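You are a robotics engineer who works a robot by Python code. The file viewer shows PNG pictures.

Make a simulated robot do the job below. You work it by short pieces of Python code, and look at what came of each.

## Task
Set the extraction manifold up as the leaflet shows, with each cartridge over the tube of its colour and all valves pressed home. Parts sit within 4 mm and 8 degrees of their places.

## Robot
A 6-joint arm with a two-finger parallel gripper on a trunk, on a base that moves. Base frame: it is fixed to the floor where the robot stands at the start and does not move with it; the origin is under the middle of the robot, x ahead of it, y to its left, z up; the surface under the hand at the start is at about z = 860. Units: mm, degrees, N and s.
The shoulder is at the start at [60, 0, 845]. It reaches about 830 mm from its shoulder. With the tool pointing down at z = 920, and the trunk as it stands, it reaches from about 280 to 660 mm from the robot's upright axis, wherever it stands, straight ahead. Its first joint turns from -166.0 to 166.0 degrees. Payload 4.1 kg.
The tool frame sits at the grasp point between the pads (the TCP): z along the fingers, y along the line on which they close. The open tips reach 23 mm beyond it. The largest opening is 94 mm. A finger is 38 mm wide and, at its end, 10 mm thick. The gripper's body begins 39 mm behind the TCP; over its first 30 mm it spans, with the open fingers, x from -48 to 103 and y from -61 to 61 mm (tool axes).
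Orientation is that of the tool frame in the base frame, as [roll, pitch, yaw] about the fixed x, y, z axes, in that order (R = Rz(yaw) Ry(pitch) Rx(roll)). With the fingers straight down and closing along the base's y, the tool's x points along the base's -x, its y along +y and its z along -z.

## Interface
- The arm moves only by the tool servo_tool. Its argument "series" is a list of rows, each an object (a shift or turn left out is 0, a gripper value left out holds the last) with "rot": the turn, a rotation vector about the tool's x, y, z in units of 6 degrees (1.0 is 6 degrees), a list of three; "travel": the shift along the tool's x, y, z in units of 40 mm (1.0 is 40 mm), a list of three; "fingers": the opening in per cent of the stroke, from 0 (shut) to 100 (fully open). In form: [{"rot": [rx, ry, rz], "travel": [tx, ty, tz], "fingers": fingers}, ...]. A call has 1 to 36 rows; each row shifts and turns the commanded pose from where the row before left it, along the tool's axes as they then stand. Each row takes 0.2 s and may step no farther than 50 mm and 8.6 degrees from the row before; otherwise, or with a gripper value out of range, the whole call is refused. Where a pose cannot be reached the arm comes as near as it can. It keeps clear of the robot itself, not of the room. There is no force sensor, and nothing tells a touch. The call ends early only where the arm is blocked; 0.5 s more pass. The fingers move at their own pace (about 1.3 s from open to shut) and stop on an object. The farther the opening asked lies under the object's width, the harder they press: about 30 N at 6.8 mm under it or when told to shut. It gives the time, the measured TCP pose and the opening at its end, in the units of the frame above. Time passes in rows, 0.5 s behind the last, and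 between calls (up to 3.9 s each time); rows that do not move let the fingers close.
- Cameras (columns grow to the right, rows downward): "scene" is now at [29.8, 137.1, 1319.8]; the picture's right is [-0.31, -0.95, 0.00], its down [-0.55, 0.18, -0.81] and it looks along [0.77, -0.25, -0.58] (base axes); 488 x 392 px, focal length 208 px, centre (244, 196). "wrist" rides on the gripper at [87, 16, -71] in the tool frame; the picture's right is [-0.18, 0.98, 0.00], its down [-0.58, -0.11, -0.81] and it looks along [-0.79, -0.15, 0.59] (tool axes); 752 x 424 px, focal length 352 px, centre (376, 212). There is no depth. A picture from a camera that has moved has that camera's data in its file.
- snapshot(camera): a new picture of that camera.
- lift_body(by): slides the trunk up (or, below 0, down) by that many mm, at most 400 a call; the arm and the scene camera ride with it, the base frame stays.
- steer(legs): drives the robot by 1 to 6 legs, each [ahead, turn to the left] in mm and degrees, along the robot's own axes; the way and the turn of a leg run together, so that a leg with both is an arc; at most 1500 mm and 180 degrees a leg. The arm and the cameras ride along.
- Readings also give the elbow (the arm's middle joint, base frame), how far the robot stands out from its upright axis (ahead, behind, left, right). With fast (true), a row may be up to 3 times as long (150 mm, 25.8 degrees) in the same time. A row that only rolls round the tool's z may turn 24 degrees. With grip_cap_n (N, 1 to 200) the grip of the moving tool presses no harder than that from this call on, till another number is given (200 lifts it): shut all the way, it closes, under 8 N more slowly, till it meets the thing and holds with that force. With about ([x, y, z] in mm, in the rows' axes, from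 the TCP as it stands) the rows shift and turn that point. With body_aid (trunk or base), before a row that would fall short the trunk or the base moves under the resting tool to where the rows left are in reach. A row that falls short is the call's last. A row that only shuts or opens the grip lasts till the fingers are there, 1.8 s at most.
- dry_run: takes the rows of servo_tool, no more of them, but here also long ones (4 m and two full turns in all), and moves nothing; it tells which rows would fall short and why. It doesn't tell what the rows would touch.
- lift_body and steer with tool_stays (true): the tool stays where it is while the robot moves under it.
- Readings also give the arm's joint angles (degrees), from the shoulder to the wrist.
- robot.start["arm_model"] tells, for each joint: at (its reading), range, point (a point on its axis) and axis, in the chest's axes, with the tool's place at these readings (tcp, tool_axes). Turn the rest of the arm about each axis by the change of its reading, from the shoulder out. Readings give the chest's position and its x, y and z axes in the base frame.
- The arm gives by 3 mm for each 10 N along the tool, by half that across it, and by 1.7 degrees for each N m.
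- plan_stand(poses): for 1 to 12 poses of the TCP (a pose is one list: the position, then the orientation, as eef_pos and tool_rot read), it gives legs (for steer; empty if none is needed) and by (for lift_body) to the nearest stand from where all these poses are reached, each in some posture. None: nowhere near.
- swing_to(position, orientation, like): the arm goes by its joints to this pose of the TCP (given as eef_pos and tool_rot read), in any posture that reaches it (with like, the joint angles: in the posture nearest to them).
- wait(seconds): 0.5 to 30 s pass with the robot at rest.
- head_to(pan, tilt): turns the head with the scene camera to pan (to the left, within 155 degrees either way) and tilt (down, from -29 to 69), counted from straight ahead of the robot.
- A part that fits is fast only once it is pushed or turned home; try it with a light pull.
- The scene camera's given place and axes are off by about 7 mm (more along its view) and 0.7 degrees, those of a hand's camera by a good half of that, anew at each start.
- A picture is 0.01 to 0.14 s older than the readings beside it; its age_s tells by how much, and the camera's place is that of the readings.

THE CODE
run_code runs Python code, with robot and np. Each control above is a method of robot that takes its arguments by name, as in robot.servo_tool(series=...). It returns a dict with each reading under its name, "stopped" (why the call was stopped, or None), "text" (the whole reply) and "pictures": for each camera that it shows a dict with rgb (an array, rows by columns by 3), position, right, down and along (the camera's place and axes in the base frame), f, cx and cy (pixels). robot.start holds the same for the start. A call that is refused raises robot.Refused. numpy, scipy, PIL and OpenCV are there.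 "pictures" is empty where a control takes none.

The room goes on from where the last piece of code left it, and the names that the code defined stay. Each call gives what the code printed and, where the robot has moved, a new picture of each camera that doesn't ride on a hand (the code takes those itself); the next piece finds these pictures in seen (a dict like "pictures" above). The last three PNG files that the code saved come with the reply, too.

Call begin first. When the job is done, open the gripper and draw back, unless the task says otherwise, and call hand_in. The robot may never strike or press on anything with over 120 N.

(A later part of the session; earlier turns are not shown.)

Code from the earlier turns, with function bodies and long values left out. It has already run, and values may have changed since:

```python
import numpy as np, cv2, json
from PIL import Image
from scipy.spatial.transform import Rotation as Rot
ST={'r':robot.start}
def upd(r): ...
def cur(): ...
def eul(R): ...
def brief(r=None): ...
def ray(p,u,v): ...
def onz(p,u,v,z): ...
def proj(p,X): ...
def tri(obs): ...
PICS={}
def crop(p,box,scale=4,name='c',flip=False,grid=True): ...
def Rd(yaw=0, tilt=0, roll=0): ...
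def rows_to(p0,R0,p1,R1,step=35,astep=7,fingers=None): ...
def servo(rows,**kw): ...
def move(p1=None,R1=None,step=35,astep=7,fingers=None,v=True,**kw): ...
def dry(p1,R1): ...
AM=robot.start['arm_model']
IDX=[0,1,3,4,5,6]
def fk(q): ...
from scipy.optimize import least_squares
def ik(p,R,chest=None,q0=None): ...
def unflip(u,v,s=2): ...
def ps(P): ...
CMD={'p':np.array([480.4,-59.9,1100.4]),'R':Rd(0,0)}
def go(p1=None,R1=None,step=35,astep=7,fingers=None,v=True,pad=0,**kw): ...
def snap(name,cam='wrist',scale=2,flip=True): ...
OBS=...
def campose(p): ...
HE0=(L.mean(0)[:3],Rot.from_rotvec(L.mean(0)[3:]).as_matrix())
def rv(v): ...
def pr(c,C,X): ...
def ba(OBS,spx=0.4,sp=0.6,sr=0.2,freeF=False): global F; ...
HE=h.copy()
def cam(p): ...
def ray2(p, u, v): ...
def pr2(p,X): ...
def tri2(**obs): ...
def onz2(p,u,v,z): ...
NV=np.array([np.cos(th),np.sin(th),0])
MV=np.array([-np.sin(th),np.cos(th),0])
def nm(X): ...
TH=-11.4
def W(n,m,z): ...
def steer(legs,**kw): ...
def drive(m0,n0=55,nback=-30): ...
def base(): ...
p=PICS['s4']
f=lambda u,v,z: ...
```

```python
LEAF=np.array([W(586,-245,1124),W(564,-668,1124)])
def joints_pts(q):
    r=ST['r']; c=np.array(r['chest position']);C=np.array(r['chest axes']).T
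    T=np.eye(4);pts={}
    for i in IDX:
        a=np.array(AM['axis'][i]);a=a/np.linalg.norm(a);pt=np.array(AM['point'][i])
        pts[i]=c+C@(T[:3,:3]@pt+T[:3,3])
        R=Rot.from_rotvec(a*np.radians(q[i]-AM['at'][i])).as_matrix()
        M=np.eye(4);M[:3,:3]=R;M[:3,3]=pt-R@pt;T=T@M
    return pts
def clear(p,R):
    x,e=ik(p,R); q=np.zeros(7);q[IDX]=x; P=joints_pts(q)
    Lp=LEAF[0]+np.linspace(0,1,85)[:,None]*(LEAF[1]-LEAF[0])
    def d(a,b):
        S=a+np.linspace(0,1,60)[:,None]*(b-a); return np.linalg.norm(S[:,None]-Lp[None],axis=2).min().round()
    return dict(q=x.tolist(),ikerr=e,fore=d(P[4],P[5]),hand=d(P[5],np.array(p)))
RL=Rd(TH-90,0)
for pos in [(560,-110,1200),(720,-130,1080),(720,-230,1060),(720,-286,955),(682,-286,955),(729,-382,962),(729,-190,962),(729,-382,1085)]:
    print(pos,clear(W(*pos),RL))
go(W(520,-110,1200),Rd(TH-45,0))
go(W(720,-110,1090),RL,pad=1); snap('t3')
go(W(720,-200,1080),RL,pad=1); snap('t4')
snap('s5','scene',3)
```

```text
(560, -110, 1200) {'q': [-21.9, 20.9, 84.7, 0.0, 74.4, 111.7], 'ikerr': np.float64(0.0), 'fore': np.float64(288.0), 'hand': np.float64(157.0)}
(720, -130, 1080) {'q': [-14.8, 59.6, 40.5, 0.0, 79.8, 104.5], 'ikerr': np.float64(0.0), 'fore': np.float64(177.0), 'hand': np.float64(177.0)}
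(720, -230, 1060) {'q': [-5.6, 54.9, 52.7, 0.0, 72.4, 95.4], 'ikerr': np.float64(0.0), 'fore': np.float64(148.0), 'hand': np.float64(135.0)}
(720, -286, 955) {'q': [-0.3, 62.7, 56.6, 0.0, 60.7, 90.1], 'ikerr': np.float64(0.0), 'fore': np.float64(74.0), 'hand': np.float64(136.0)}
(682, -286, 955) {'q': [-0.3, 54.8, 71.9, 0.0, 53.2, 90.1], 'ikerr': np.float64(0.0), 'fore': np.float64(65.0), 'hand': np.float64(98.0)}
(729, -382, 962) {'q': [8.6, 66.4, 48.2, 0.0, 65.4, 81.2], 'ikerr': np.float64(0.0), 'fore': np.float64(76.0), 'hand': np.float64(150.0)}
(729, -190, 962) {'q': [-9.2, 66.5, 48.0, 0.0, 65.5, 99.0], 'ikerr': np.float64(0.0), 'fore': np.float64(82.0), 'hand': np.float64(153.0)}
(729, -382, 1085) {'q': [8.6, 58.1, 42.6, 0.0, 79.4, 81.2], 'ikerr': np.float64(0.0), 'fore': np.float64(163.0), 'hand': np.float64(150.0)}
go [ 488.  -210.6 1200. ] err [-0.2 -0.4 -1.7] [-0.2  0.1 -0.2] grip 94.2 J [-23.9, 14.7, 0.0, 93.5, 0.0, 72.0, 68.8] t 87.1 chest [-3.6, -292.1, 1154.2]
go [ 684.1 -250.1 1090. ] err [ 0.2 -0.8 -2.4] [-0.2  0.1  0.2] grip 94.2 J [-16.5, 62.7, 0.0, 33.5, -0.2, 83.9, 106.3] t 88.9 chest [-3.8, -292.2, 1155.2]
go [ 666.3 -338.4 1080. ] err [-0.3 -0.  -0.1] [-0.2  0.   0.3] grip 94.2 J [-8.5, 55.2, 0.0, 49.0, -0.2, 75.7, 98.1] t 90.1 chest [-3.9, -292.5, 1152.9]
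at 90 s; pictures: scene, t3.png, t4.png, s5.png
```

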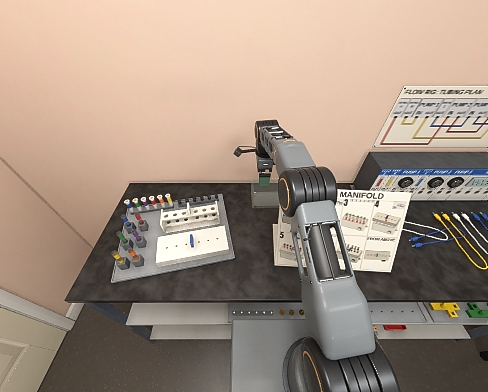

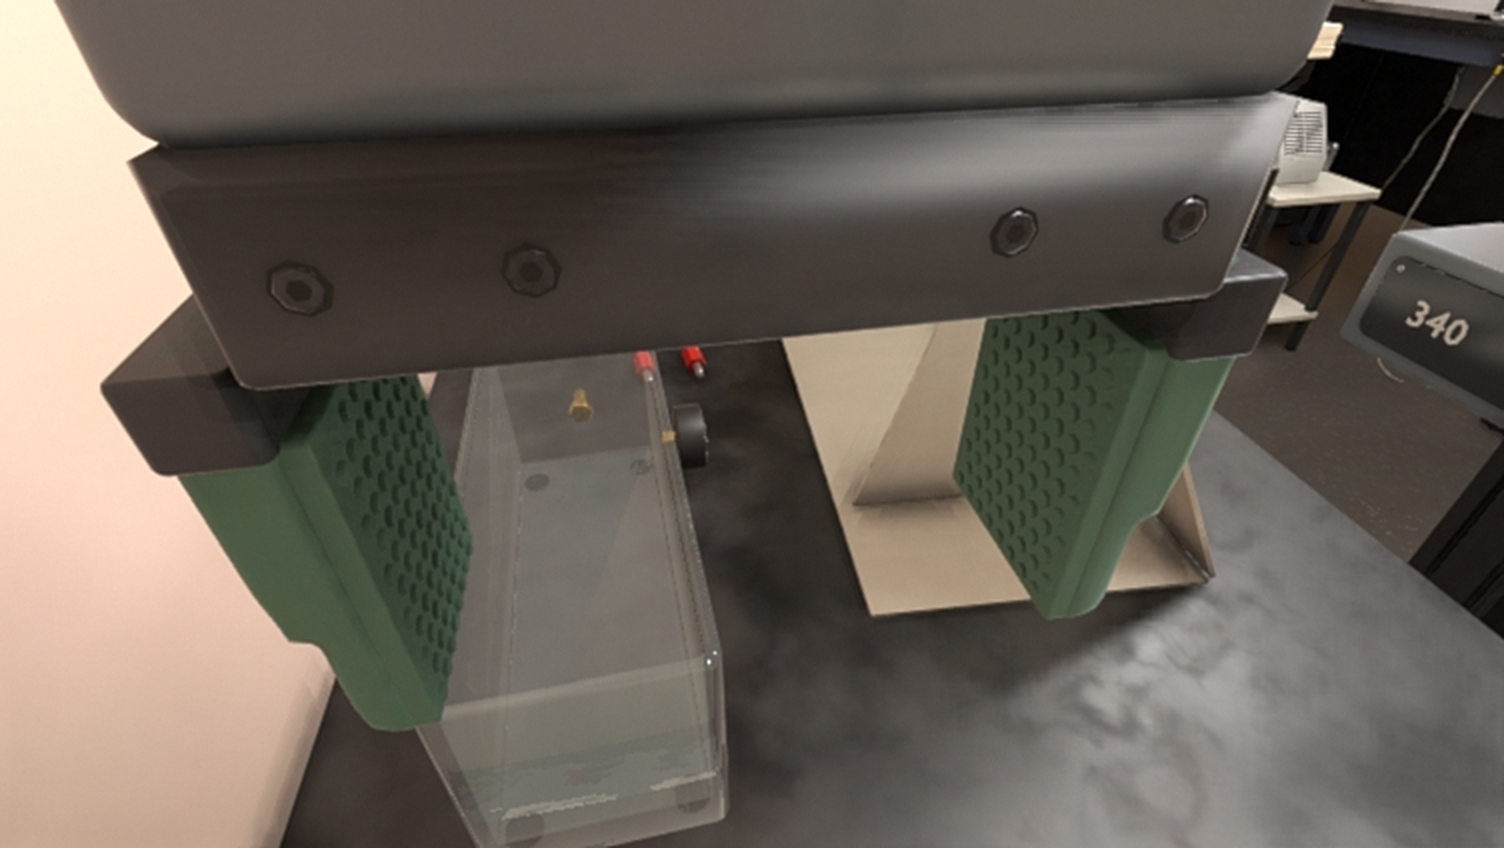

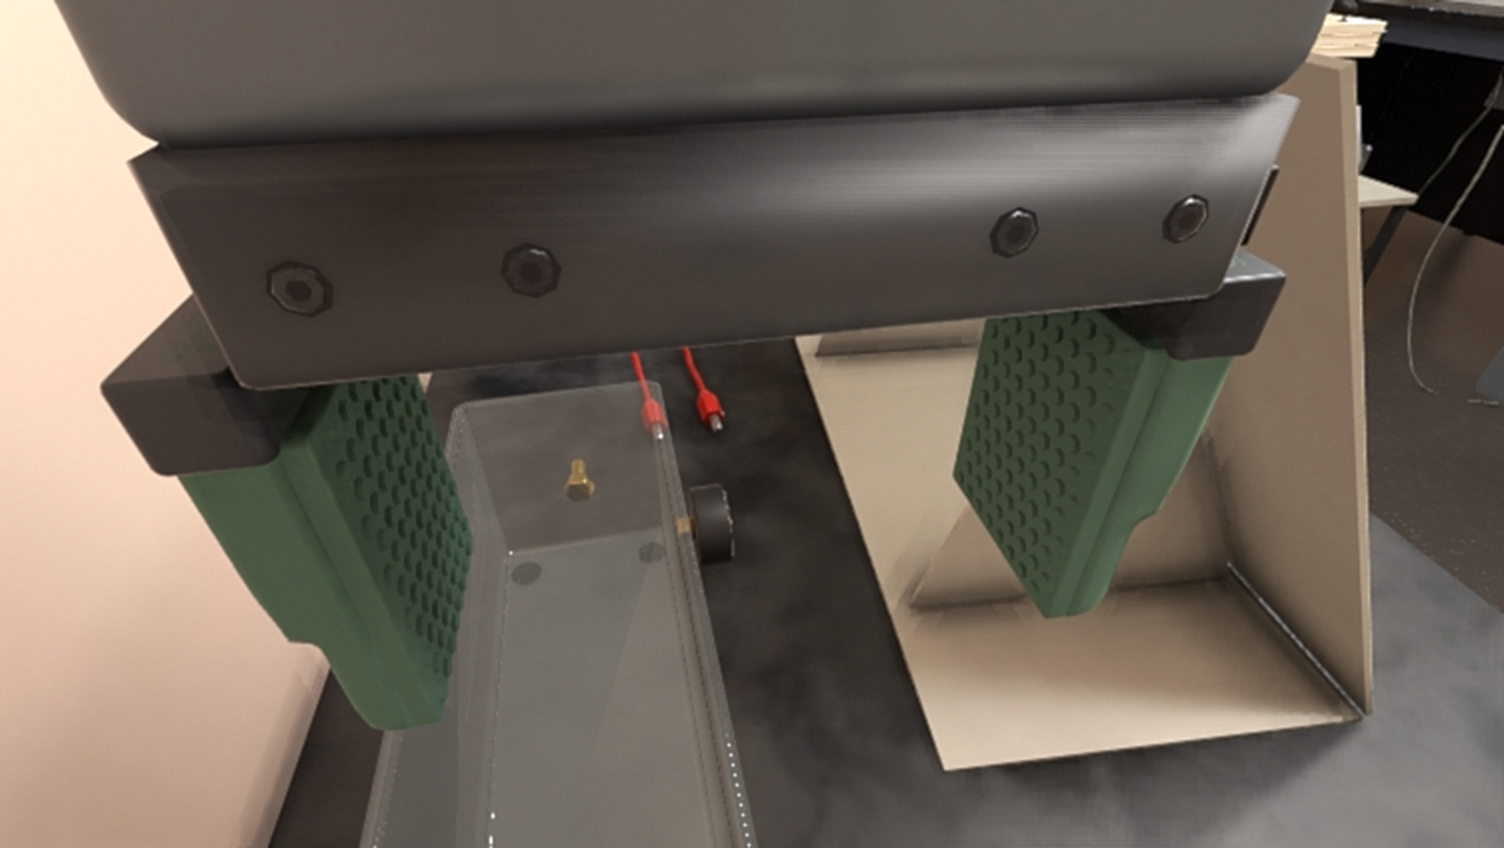

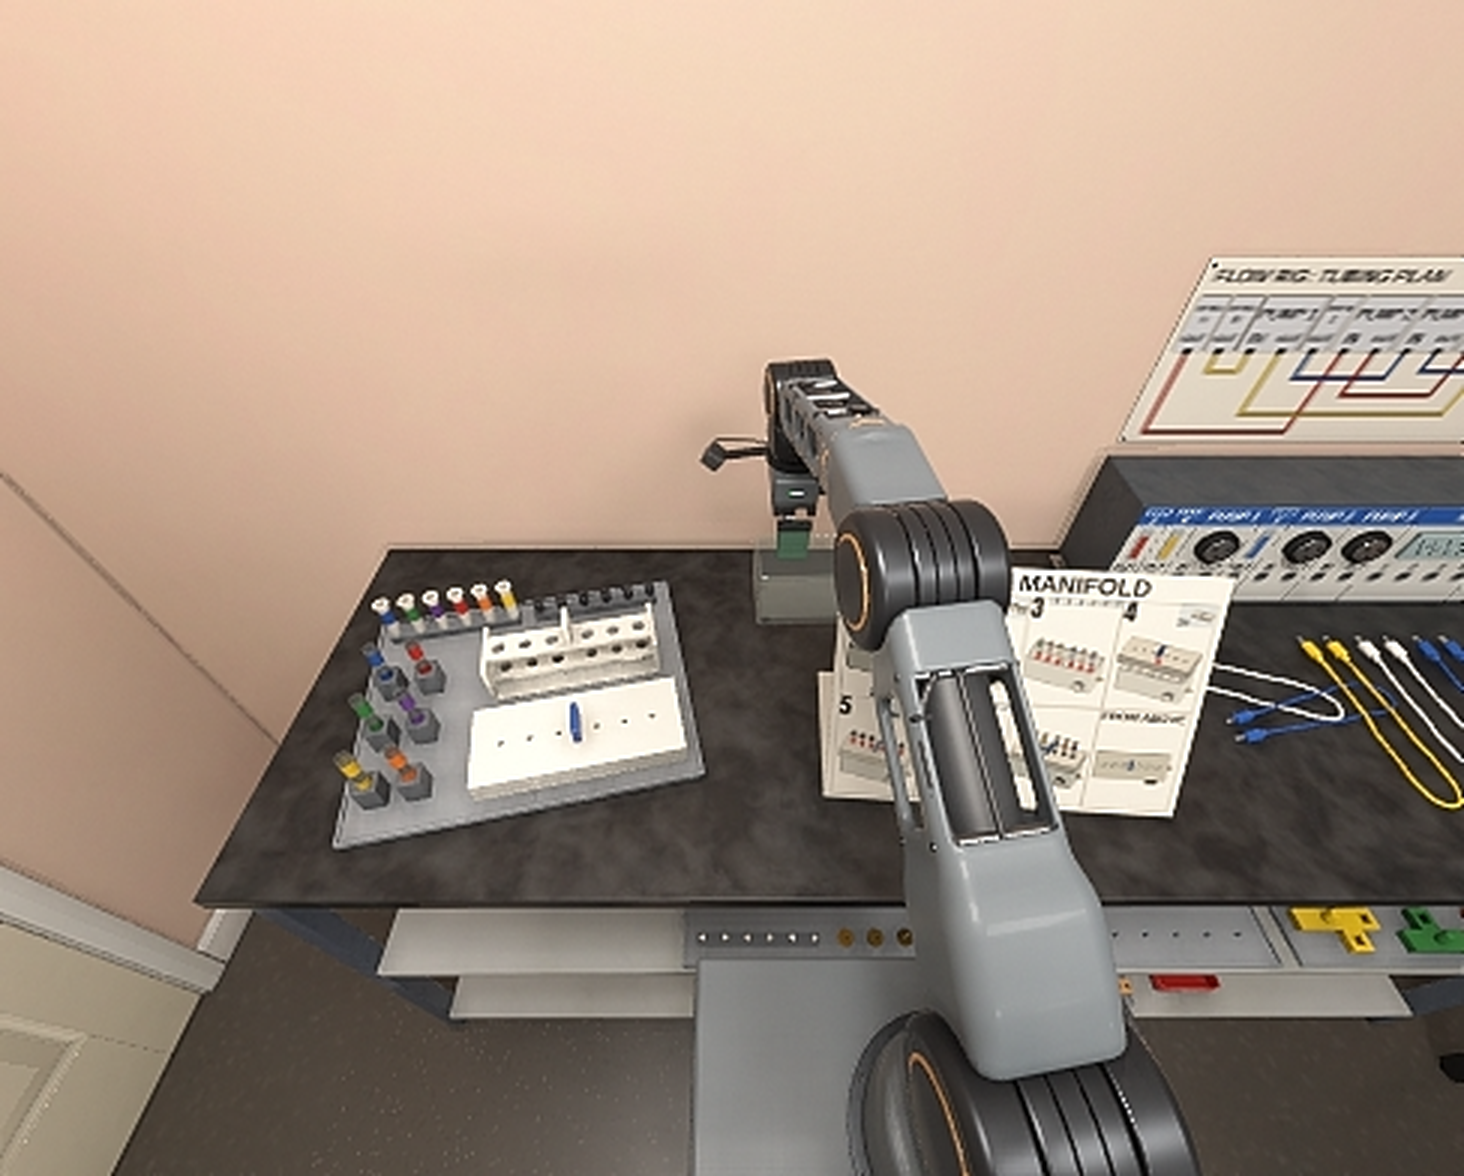

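```python
for lab,o in [('foot FL',dict(t1=(740,628),t2=(679,660),a2=(687,655),t3=(695,800))),('foot BL',dict(t1=(653,555),t2=(537,612),t3=(526,830))),('foot BR',dict(t1=(884,397),t2=(717,366),a2=(866,492),b1=(1353,434),t3=(537,482),t4=(526,572))),('foot FR',dict(t3=(641,467),t4=(652,552),t2=(813,383))),
 ('top FL',dict(t1=(740,497),t2=(679,498),t3=(716,655))),('top BR',dict(a2=(882,388),b1=(1440,295),t4=(452,405))),('nozzle',dict(t3=(579,412),t4=(578,489),t1=(945,356),a2=(915,471))),
 ('leaflet top',dict(t1=(1410,72),a1=(1299,347),t4=(1353,62))),('leafbase',dict(t1=(1000,661),t2=(957,594),a2=(857,721),t3=(871,615),t4=(945,770)))]:
    X,e=tri2(**o); print(lab,X,nm(X),e)
def crop2(k,box,scale=4,name='c',marks=None,polys=None,enh=False):
    # box in flipped 2x coordinates
    from PIL import ImageDraw
    p=PICS[k]; x0,y0,x1,y1=[int(b)//2 for b in box]
    a=p['rgb'][::-1,::-1]
    im=Image.fromarray(np.ascontiguousarray(a)).crop((x0,y0,x1,y1))
    if enh:
        b=np.asarray(im).astype(float); lo,hi=np.percentile(b,[1,99.5]) if enh is True else enh; im=Image.fromarray(np.clip((b-lo)/(hi-lo)*255,0,255).astype(np.uint8))
    im=im.resize(((x1-x0)*scale,(y1-y0)*scale),Image.BICUBIC); d=ImageDraw.Draw(im)
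    T=lambda u,v:((u/2-x0)*scale-.5,(v/2-y0)*scale-.5)
    st=20 if scale>=6 else 50
    for x in range((2*x0//st+1)*st,2*x1,st):
        X=T(x,0)[0]; d.line([(X,0),(X,8)],fill=(255,0,0)); d.text((X+2,8),str(x),fill=(255,0,0))
    for y in range((2*y0//st+1)*st,2*y1,st):
        Y=T(0,y)[1]; d.line([(0,Y),(8,Y)],fill=(255,0,0)); d.text((10,Y-4),str(y),fill=(255,0,0))
    for uv in (marks if marks is not None else []):
        X,Y=T(*uv); d.line([(X-5,Y),(X+5,Y)],fill=(0,255,0)); d.line([(X,Y-5),(X,Y+5)],fill=(0,255,0))
    cols=[(0,255,0),(255,0,255),(0,255,255),(255,128,0)]
    for i,pl in enumerate(polys or []):
        c=cols[0]
        if isinstance(pl,tuple): pl,c=pl[0],cols[pl[1]]
        d.line([T(*uv) for uv in pl],fill=c)
    if name: im.save(name+'.png')
    return im
crop2('t3',(380,330,780,848),5,'c1',enh=True); crop2('t4',(340,350,800,848),5,'c2',enh=True)
```

```text
foot FL [ 681.8 -315.7  857.2] [ 730.7 -174.7  857.2] [[-2.9, -1.6], [0.0, 2.6], [-0.1, 2.3], [-0.6, -6.3]]
foot BL [ 749.1 -328.1  858.5] [ 799.2 -173.6  858.5] [[-0.9, -0.9], [0.3, 3.2], [0.0, -3.3]]
foot BR [ 713.6 -545.7  857.7] [ 807.4 -393.9  857.7] [[-2.9, -0.7], [0.2, 0.5], [1.3, 1.8], [0.8, -0.8], [0.7, -1.6], [-0.7, 0.5]]
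foot FR [ 647.2 -532.5  859.3] [ 739.7 -394.1  859.3] [[1.0, -1.3], [-1.5, 0.9], [0.0, 0.6]]
top FL [ 672.  -305.9  958.9] [ 719.2 -167.   958.9] [[0.0, -2.1], [1.8, 1.3], [-0.4, 1.5]]
top BR [ 725.5 -564.3  959.4] [ 822.7 -409.8  959.4] [[0.2, 0.3], [-0.6, -0.0], [-0.2, -0.6]]
nozzle [ 677.8 -561.2  895.4] [ 775.4 -416.2  895.4] [[0.6, -3.7], [-2.5, -3.2], [-2.0, 1.9], [-0.6, 3.0]]
leaflet top [ 525.1 -357.4 1121.8] [ 585.4 -246.6 1121.8] [[-5.9, 1.0], [1.8, 0.8], [4.3, -2.2]]
leafbase [ 566.3 -369.   859.3] [ 628.1 -249.8  859.3] [[-3.2, -0.8], [-0.3, 1.0], [0.3, 1.7], [1.0, -2.5], [-0.9, -1.2]]
at 90 s; pictures: c1.png, c2.png
```

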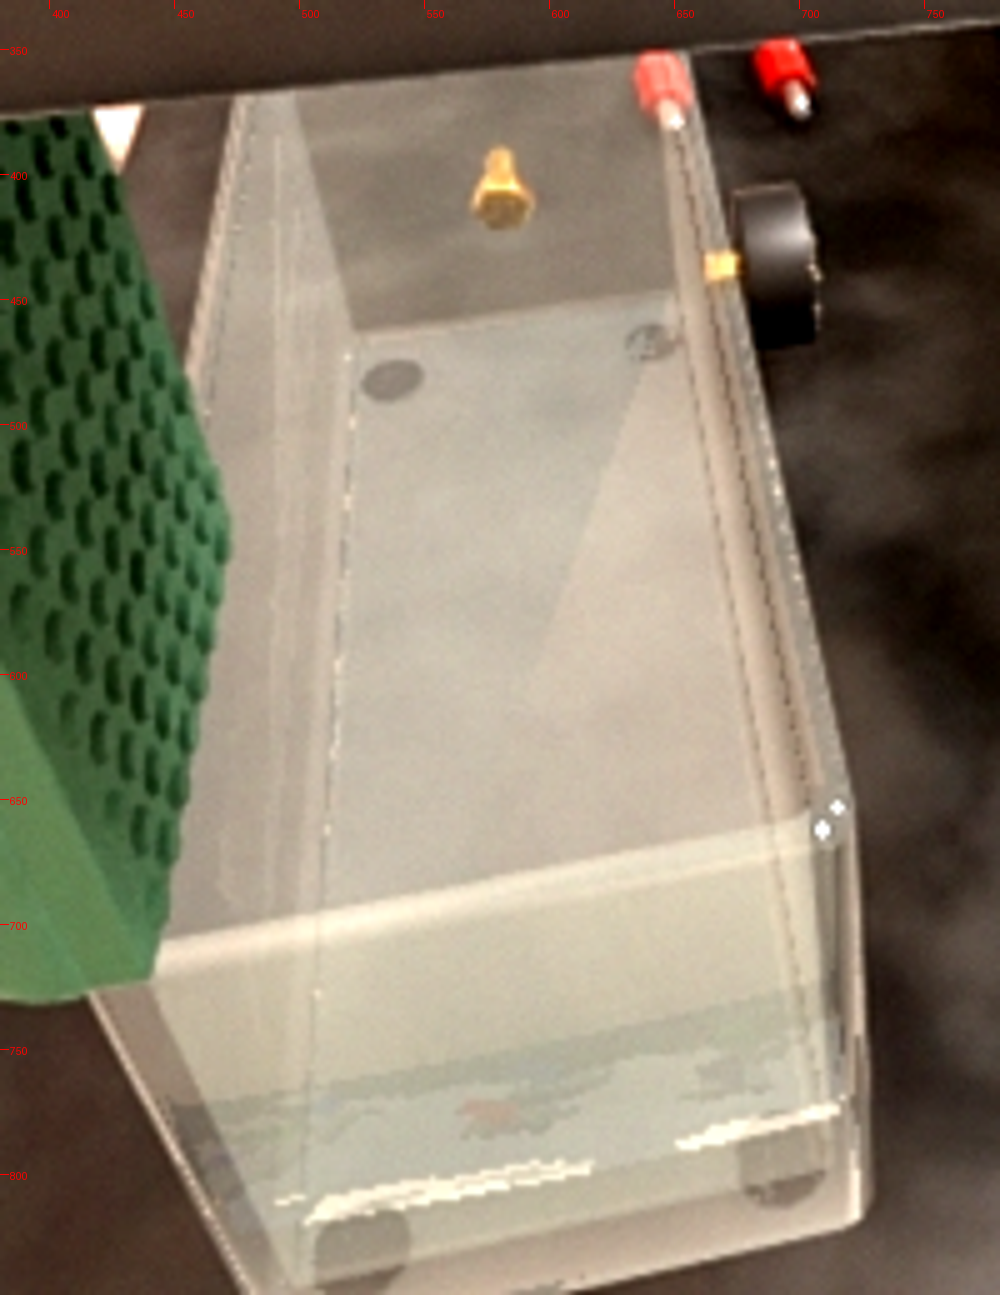

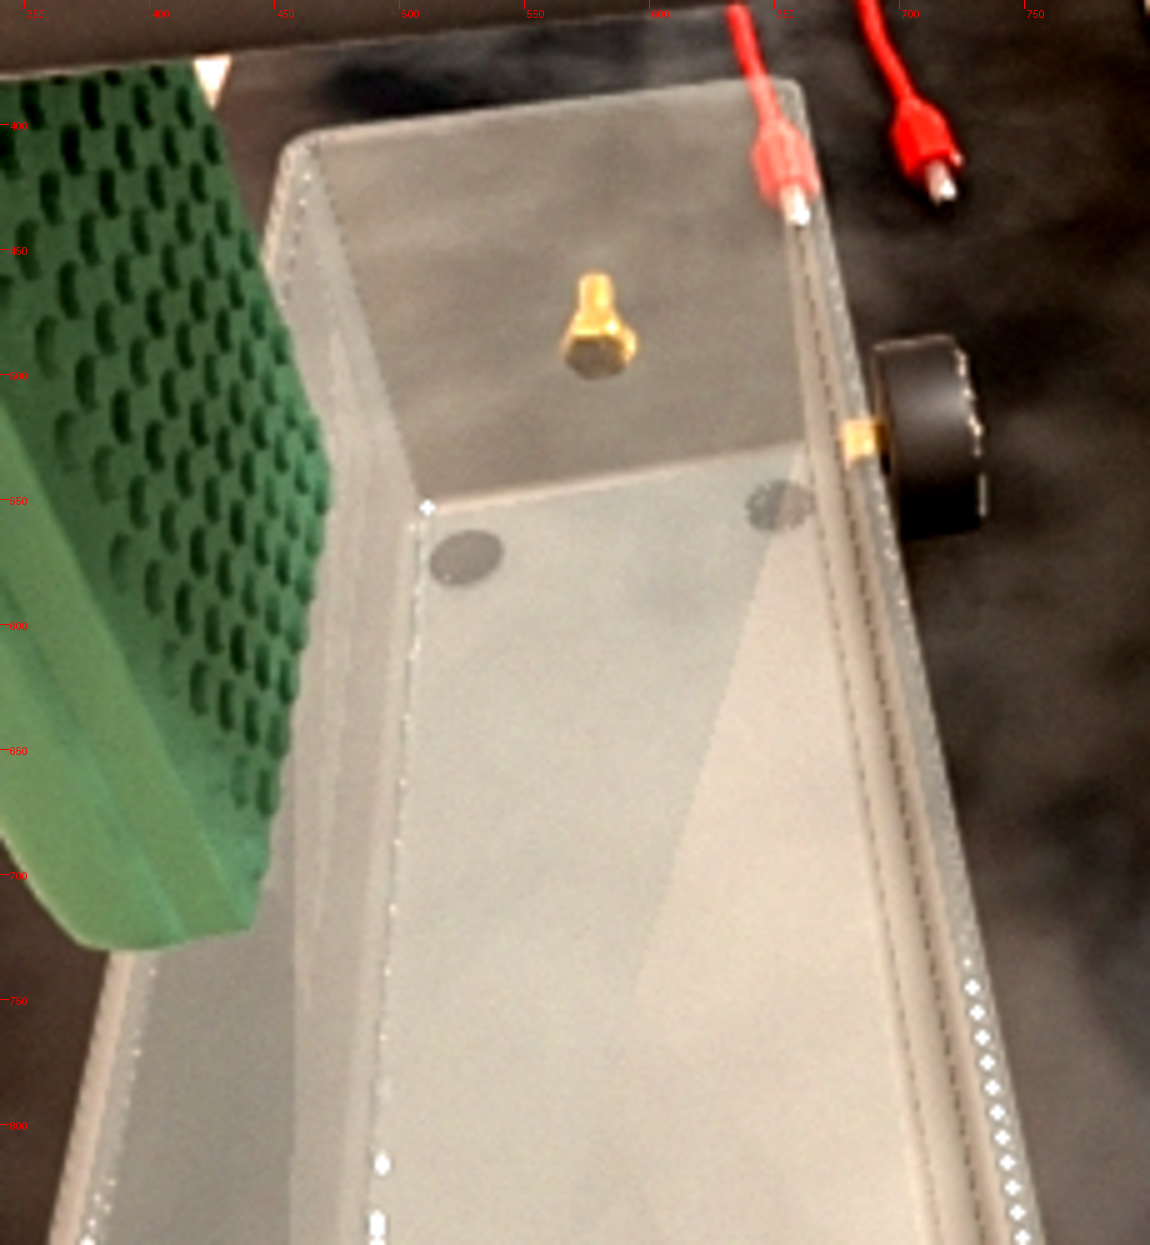

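```python
TANK0=dict(n=769.3,m=-284.1,yaw=2.25)
RT=Rd(TH+2.25-90,0)
def pct(mm): return float(np.clip(mm/94.2*100,0,100))
def grip(mm,**kw):
    r=servo([{'fingers':pct(mm)}],**kw); print('grip',r['grip_width'],r['eef_pos']); return r
go(W(723.3,-286,1060),RT,fingers=pct(34))
go(W(723.3,-286,1000),RT,step=20,pad=1); print(nm(cur()[0]),clear(CMD['p'],RT))
snap('t5')
```

```text
go [ 652.5 -423.3 1060. ] err [ 0.8  0.1 -2.6] [-0.1  0.   0.2] grip 33.8 J [-0.4, 55.6, 0.0, 51.5, -0.1, 72.9, 87.8] t 91.2 chest [-3.9, -292.8, 1152.9]
go [ 652.5 -423.3 1000. ] err [ 1.5 -1.2 -0.5] [-0.1 -0.1  0.3] grip 33.8 J [-0.4, 59.8, 0.0, 54.1, -0.1, 66.0, 87.8] t 92.3 chest [-4.0, -292.7, 1152.9]
[ 725.  -286.9  999.5] {'q': [-0.4, 59.3, 54.7, 0.0, 66.0, 87.9], 'ikerr': np.float64(0.0), 'fore': np.float64(105.0), 'hand': np.float64(139.0)}
at 93 s; pictures: scene, t5.png
```

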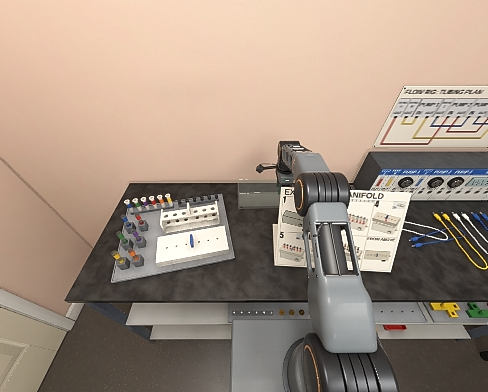

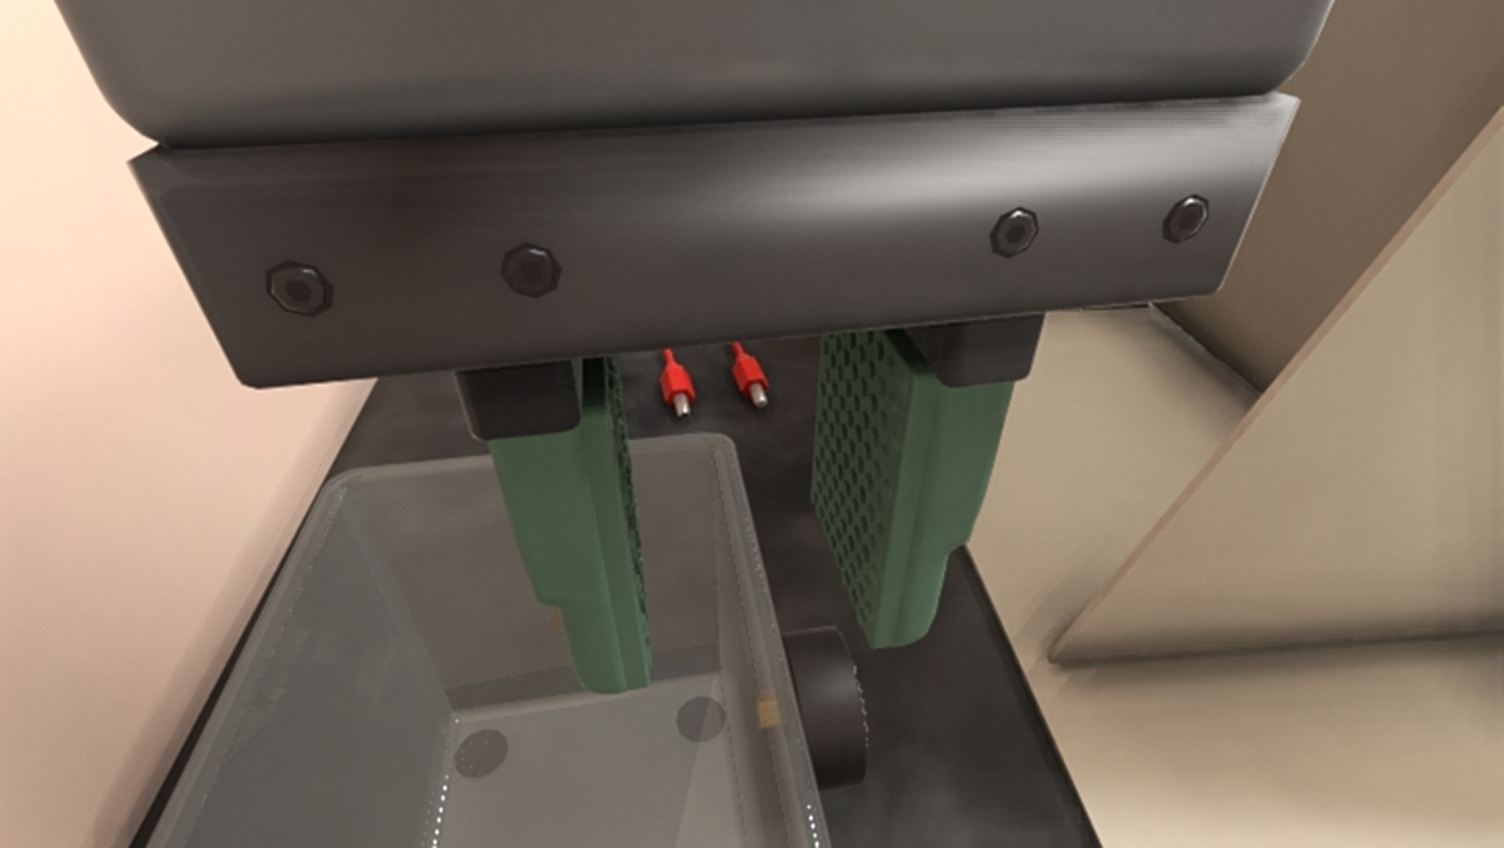

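```python
print([nm(onz2('t5',*uv,960)) for uv in [(737,450),(831,846),(720,450),(805,846),(600,442),(360,468),(322,485),(128,846)]])
def prtool(X,h=None):
    h=HE if h is None else h
    uv=pr(HE0[0]+h[:3],rv(h[3:])@HE0[1],X); return np.stack([(751.5-uv[...,0])*2,(423.5-uv[...,1])*2],-1)
for g in (94.2,33.8):
    print(g,[prtool(np.array([x,s*g/2,23])).round() for x in (19,-19) for s in (1,-1)])
crop2('t5',(520,440,980,720),6,'c1',enh=True)
crop2('t2',(300,440,560,760),6,'c2',enh=True)
crop2('t2',(900,400,1160,660),6,'c3',enh=True)
```

```text
[array([ 717.9, -338.7,  960. ]), array([ 716. , -244.9,  960. ]), array([ 722.2, -339.3,  960. ]), array([ 719.7, -245.5,  960. ]), array([ 752.1, -347.2,  960. ]), array([ 809.8, -345.4,  960. ]), array([ 816.8, -340.1,  960. ]), array([ 817. , -259.6,  960. ])]
94.2 [array([440., 707.]), array([1039.,  610.]), array([474., 525.]), array([946., 465.])]
33.8 [array([649., 673.]), array([863., 638.]), array([636., 505.]), array([805., 483.])]
at 93 s; pictures: c1.png, c2.png, c3.png
```

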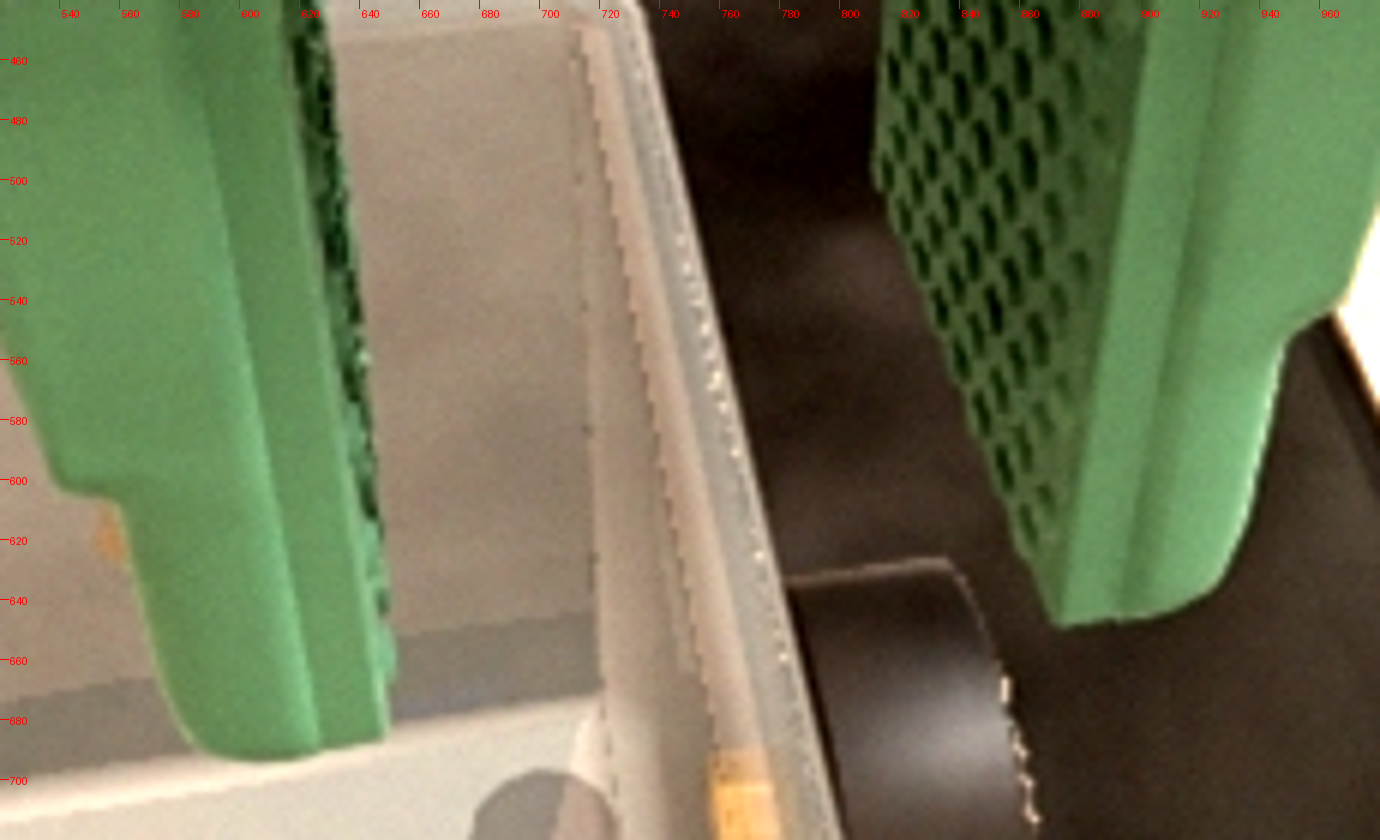

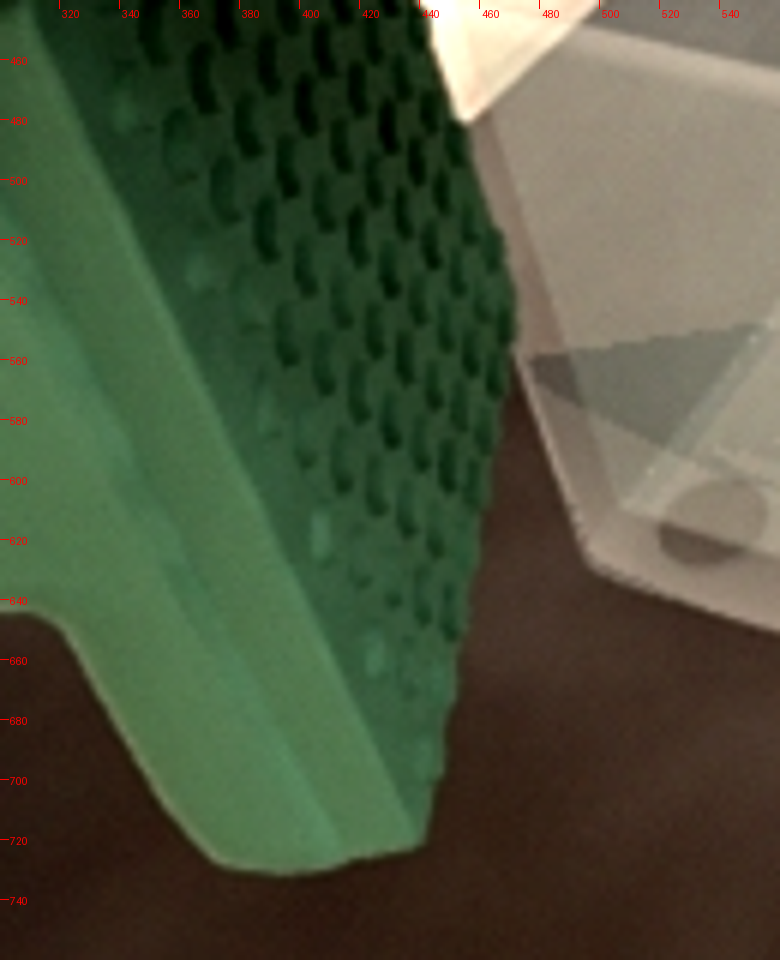

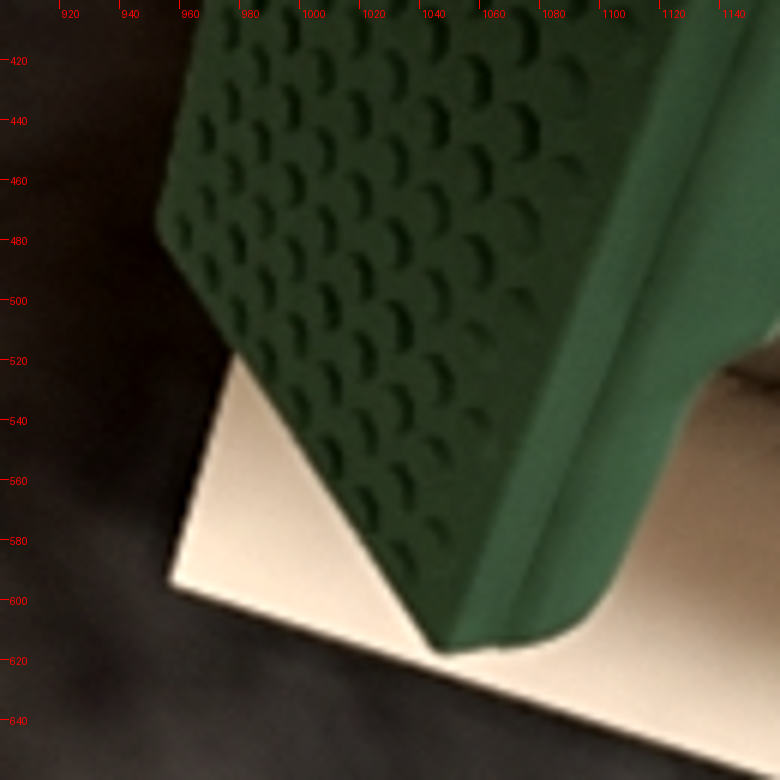

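```python
FOBS=[(94.2,1,1,(441,722)),(94.2,1,-1,(1047,618)),(33.8,1,1,(649,687)),(33.8,1,-1,(873,649)),(94.2,-1,1,(473,542)),(94.2,-1,-1,(952,476)),(33.8,-1,-1,(811,499))]
OBS['t1']=dict(FBL=(653,555),FBR=(884,397),LF=(1000,661),V6=(300,790),TR=(352,724))
OBS['t2']=dict(FBL=(537,612),FBR=(717,366),LF=(957,594),FFR=(813,383))
OBS['t3']=dict(FBL=(526,830),FBR=(537,482),LF=(871,615),FFR=(641,467),NZ=(580,413),PL=(699,371))
OBS['t4']=dict(FBR=(526.5,573),LF=(945,770),FFR=(652,552.5),NZ=(578,491),PL=(717,426))
OBS['t5']=dict(FBR=(481,753),FFR=(700,719),PL=(760,401))
OBS['a2']['FBR']=(866,492); OBS['b1']['FBR']=(1353,434)
for k in OBS:
    for n in ('V1','G'): OBS[k].pop(n,None)
def ba(OBS,spx=0.4,sp=0.6,sr=0.15):
    ims=list(OBS); cnt={}
    for k in ims:
        for n in OBS[k]: cnt.setdefault(n,[]).append(k)
    names=[n for n in cnt if len(cnt[n])>1]
    X0=np.array([tri([(PICS[k],*unflip(*OBS[k][n])) for k in cnt[n]])[0] for n in names])
    def un(x): return x[:6],x[6:9],x[9:9+6*len(ims)].reshape(-1,6),x[9+6*len(ims):].reshape(-1,3)
    def f(x,show=False):
        h,g,D,X=un(x); out=[h[:3]/3,h[3:]/0.4,(D[:,:3]/sp).ravel(),(D[:,3:]/sr).ravel(),g/np.array([1,0.7,0.5])]
        e=np.array([prtool(np.array([sx*(19+g[0]),sy*(w/2+g[1]),23+g[2]]),h)-uv for w,sx,sy,uv in FOBS])/2
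        if show: print('fing',g.round(2),e.round(1).tolist())
        out.append(e.ravel()/0.6)
        for i,k in enumerate(ims):
            c,C=campose(PICS[k]); C=rv(D[i,3:])@C; R=C@HE0[1].T
            c=c+D[i,:3]+R@h[:3]; C=R@rv(h[3:])@HE0[1]
            ns=[n for n in OBS[k] if n in names]
            e=(pr(c,C,X[[names.index(n) for n in ns]])-np.array([unflip(*OBS[k][n]) for n in ns]))
            if show: print(k,D[i].round(2),[(n,x.round(1).tolist()) for n,x in zip(ns,e) if np.abs(x).max()>0.8])
            out.append((e/spx).ravel())
        return np.concatenate(out)
    s=least_squares(f,np.r_[np.zeros(9+6*len(ims)),X0.ravel()],loss='soft_l1',f_scale=2)
    h,g,D,X=un(s.x); cov=np.linalg.inv(s.jac.T@s.jac); f(s.x,True)
    print('HE',h.round(2),'sd',np.sqrt(np.diag(cov))[:6].round(2))
    return h,dict(zip(names,X)),dict(zip(ims,D))
h,XX,DD=ba(OBS)
print(HE0[0],HE0[0]+h[:3])
for n in sorted(XX): print(n,XX[n].round(1),nm(XX[n]))
```

```text
fing [-0.56  0.7   0.06] [[-0.2, -0.1], [-0.4, 1.0], [0.2, -0.2], [-0.8, 0.1], [-0.0, -0.4], [0.9, 0.7], [0.7, -1.4]]
a1 [ 0.75 -0.36 -0.49 -0.03 -0.1  -0.09] []
b1 [ 0.38 -0.61  0.05 -0.12 -0.09  0.06] []
b2 [ 0.14  0.82 -0.21 -0.01  0.07  0.1 ] []
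b3 [-0.38 -0.59  0.33 -0.11 -0.03  0.11] []
b4 [-0.16  0.09  0.15 -0.08  0.01  0.04] []
a2 [-0.24  0.31  0.22  0.17  0.08  0.1 ] []
t1 [ 0.27  0.19  0.45  0.07 -0.24  0.06] []
t2 [ 0.09  0.75  0.05  0.01 -0.02  0.01] []
t3 [ 0.36 -0.13 -0.05 -0.    0.11 -0.19] [('PL', [-2.5, 0.1])]
t4 [ 0.11  1.22 -0.65 -0.01  0.05  0.07] [('PL', [0.2, 15.4])]
t5 [-7.420e+00 -6.165e+01  8.000e-02  1.500e-01 -7.000e-02  4.000e-02] [('PL', [0.5, -2.9])]
HE [-3.87 -3.07  0.03 -0.21 -0.16  0.13] sd [0.55 0.29 0.67 0.1  0.14 0.11]
[ 86.94751799  16.73612875 -72.1441926 ] [ 83.07894827  13.66544311 -72.11056952]
FBL [ 747.5 -325.5  867.6] [ 797.1 -171.3  867.6]
FBR [ 712.3 -539.9  865.3] [ 805.  -388.5  865.3]
FFR [ 647.2 -526.8  867.1] [ 738.6 -388.5  867.1]
L1 [516.5  67.1 897.5] [493.1 167.9 897.5]
L2 [516.4  31.5 899.3] [500.  132.9 899.3]
L3 [516.7  -4.4 899.2] [507.4  97.8 899.2]
L4 [516.9 -52.6 900.4] [517.1  50.6 900.4]
L5 [517.5 -88.2 899.8] [524.7  15.9 899.8]
L6 [ 517.3 -124.1  900.4] [531.7 -19.4 900.4]
LBL [569.9 103.8 900.8] [538.2 214.4 900.8]
LBR [ 571.5 -159.5  901.8] [591.8 -43.4 901.8]
LF [ 567.6 -368.   863.8] [ 629.2 -248.5  863.8]
LFL [461.6 103.8 898.6] [431.9 193.  898.6]
LFR [ 463.6 -161.   899.4] [486.3 -66.2 899.4]
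M1 [645.6  69.  888.7] [619.2 195.3 888.7]
M2 [646.2  33.4 888.7] [626.9 160.5 888.7]
M3 [646.9  -2.5 888.5] [634.6 125.4 888.5]
M4 [647.3 -50.1 888.6] [644.4  78.8 888.6]
M5 [647.8 -86.1 888.4] [652.   43.7 888.4]
M6 [ 646.9 -121.7  889.8] [658.2   8.6 889.8]
NZ [ 677.3 -549.3  903.8] [ 772.5 -404.6  903.8]
PL [  427.9 -1072.7   578.2] [ 631.5 -966.9  578.2]
TR [ 790.  -175.1  868.2] [809.  -15.5 868.2]
U2 [645.9  33.1 931.7] [626.6 160.1 931.7]
U3 [646.8  -2.3 930.5] [634.5 125.6 930.5]
U4 [646.1 -51.  931.8] [643.5  77.7 931.8]
U5 [648.5 -86.5 929.6] [652.9  43.4 929.6]
U6 [ 649.1 -122.3  929.7] [660.5   8.4 929.7]
V3 [752.3 -44.1 903.9] [746.1 105.4 903.9]
V4 [751.5 -77.5 905.3] [752.   72.6 905.3]
V5 [ 752.8 -111.4  904.6] [760.   39.6 904.6]
V6 [ 748.2 -145.   908.4] [762.1   5.7 908.4]
at 93 s; pictures: none, as the robot has not moved
```

```python
snap('t5b')
print('change since t5',np.abs(PICS['t5b']['rgb'].astype(int)-PICS['t5']['rgb']).mean())
go(W(723.3,-286,1060),RT,step=20)
go(W(735,-110,1070),RT,fingers=100,pad=1); snap('t6')
p=snap('s6','scene',3)
a=PICS['s5']['rgb'][150:260,200:330]; b=p['rgb'][150:260,200:330]
Image.fromarray(np.hstack([a,b])).resize((260*6,110*6),Image.BICUBIC).save('s6.png')
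```

```text
change since t5 0.977377935568045
go [ 652.5 -423.3 1060. ] err [ 2.   1.4 -1.4] [-0.1 -0.1  0.3] grip 33.8 J [-0.5, 55.8, 0.0, 51.3, -0.1, 72.9, 87.9] t 93.6 chest [-3.8, -292.7, 1152.9]
t: 95.2
eef_pos: [699.4, -255.2, 1068.5]
tool_rot: [179.8, 0.3, 80.9]
grip_width: 93.9
joint angles: [-16.0, 74.5, 0.0, 14.2, -0.3, 91.3, 103.4]
elbow: [366.8, -282.3, 1204.7]
out of reach, approached as far as the arm can: row 6 (row 6: the arm is stretched; short by 5.0 mm and 0.0 degrees)
joints allow a turn about the tool's z of: [60.0, -270.0]
trunk travel left (down, up): [-584.0, 6.0]
robot x, y, heading: [-3.7, -291.7, -11.6]
stands out: [744.0, 258.0, 294.0, 268.0]
chest position: [-3.8, -292.8, 1152.4]
chest axes: [[0.9795, -0.2015, -0.0001], [0.2015, 0.9795, 0.0001], [0.0001, -0.0001, 1.0]]
head pan, tilt: [0.1, 45.0]
go [ 698.8 -253.1 1070. ] err [ 0.6 -2.1 -1.5] [-0.3 -0.1  0.1] grip 93.9 J [-16.0, 74.5, 0.0, 14.2, -0.3, 91.3, 103.4] t 95.2 chest [-3.8, -292.8, 1152.4]
at 95 s; pictures: scene, t5b.png, t6.png, s6.png
```

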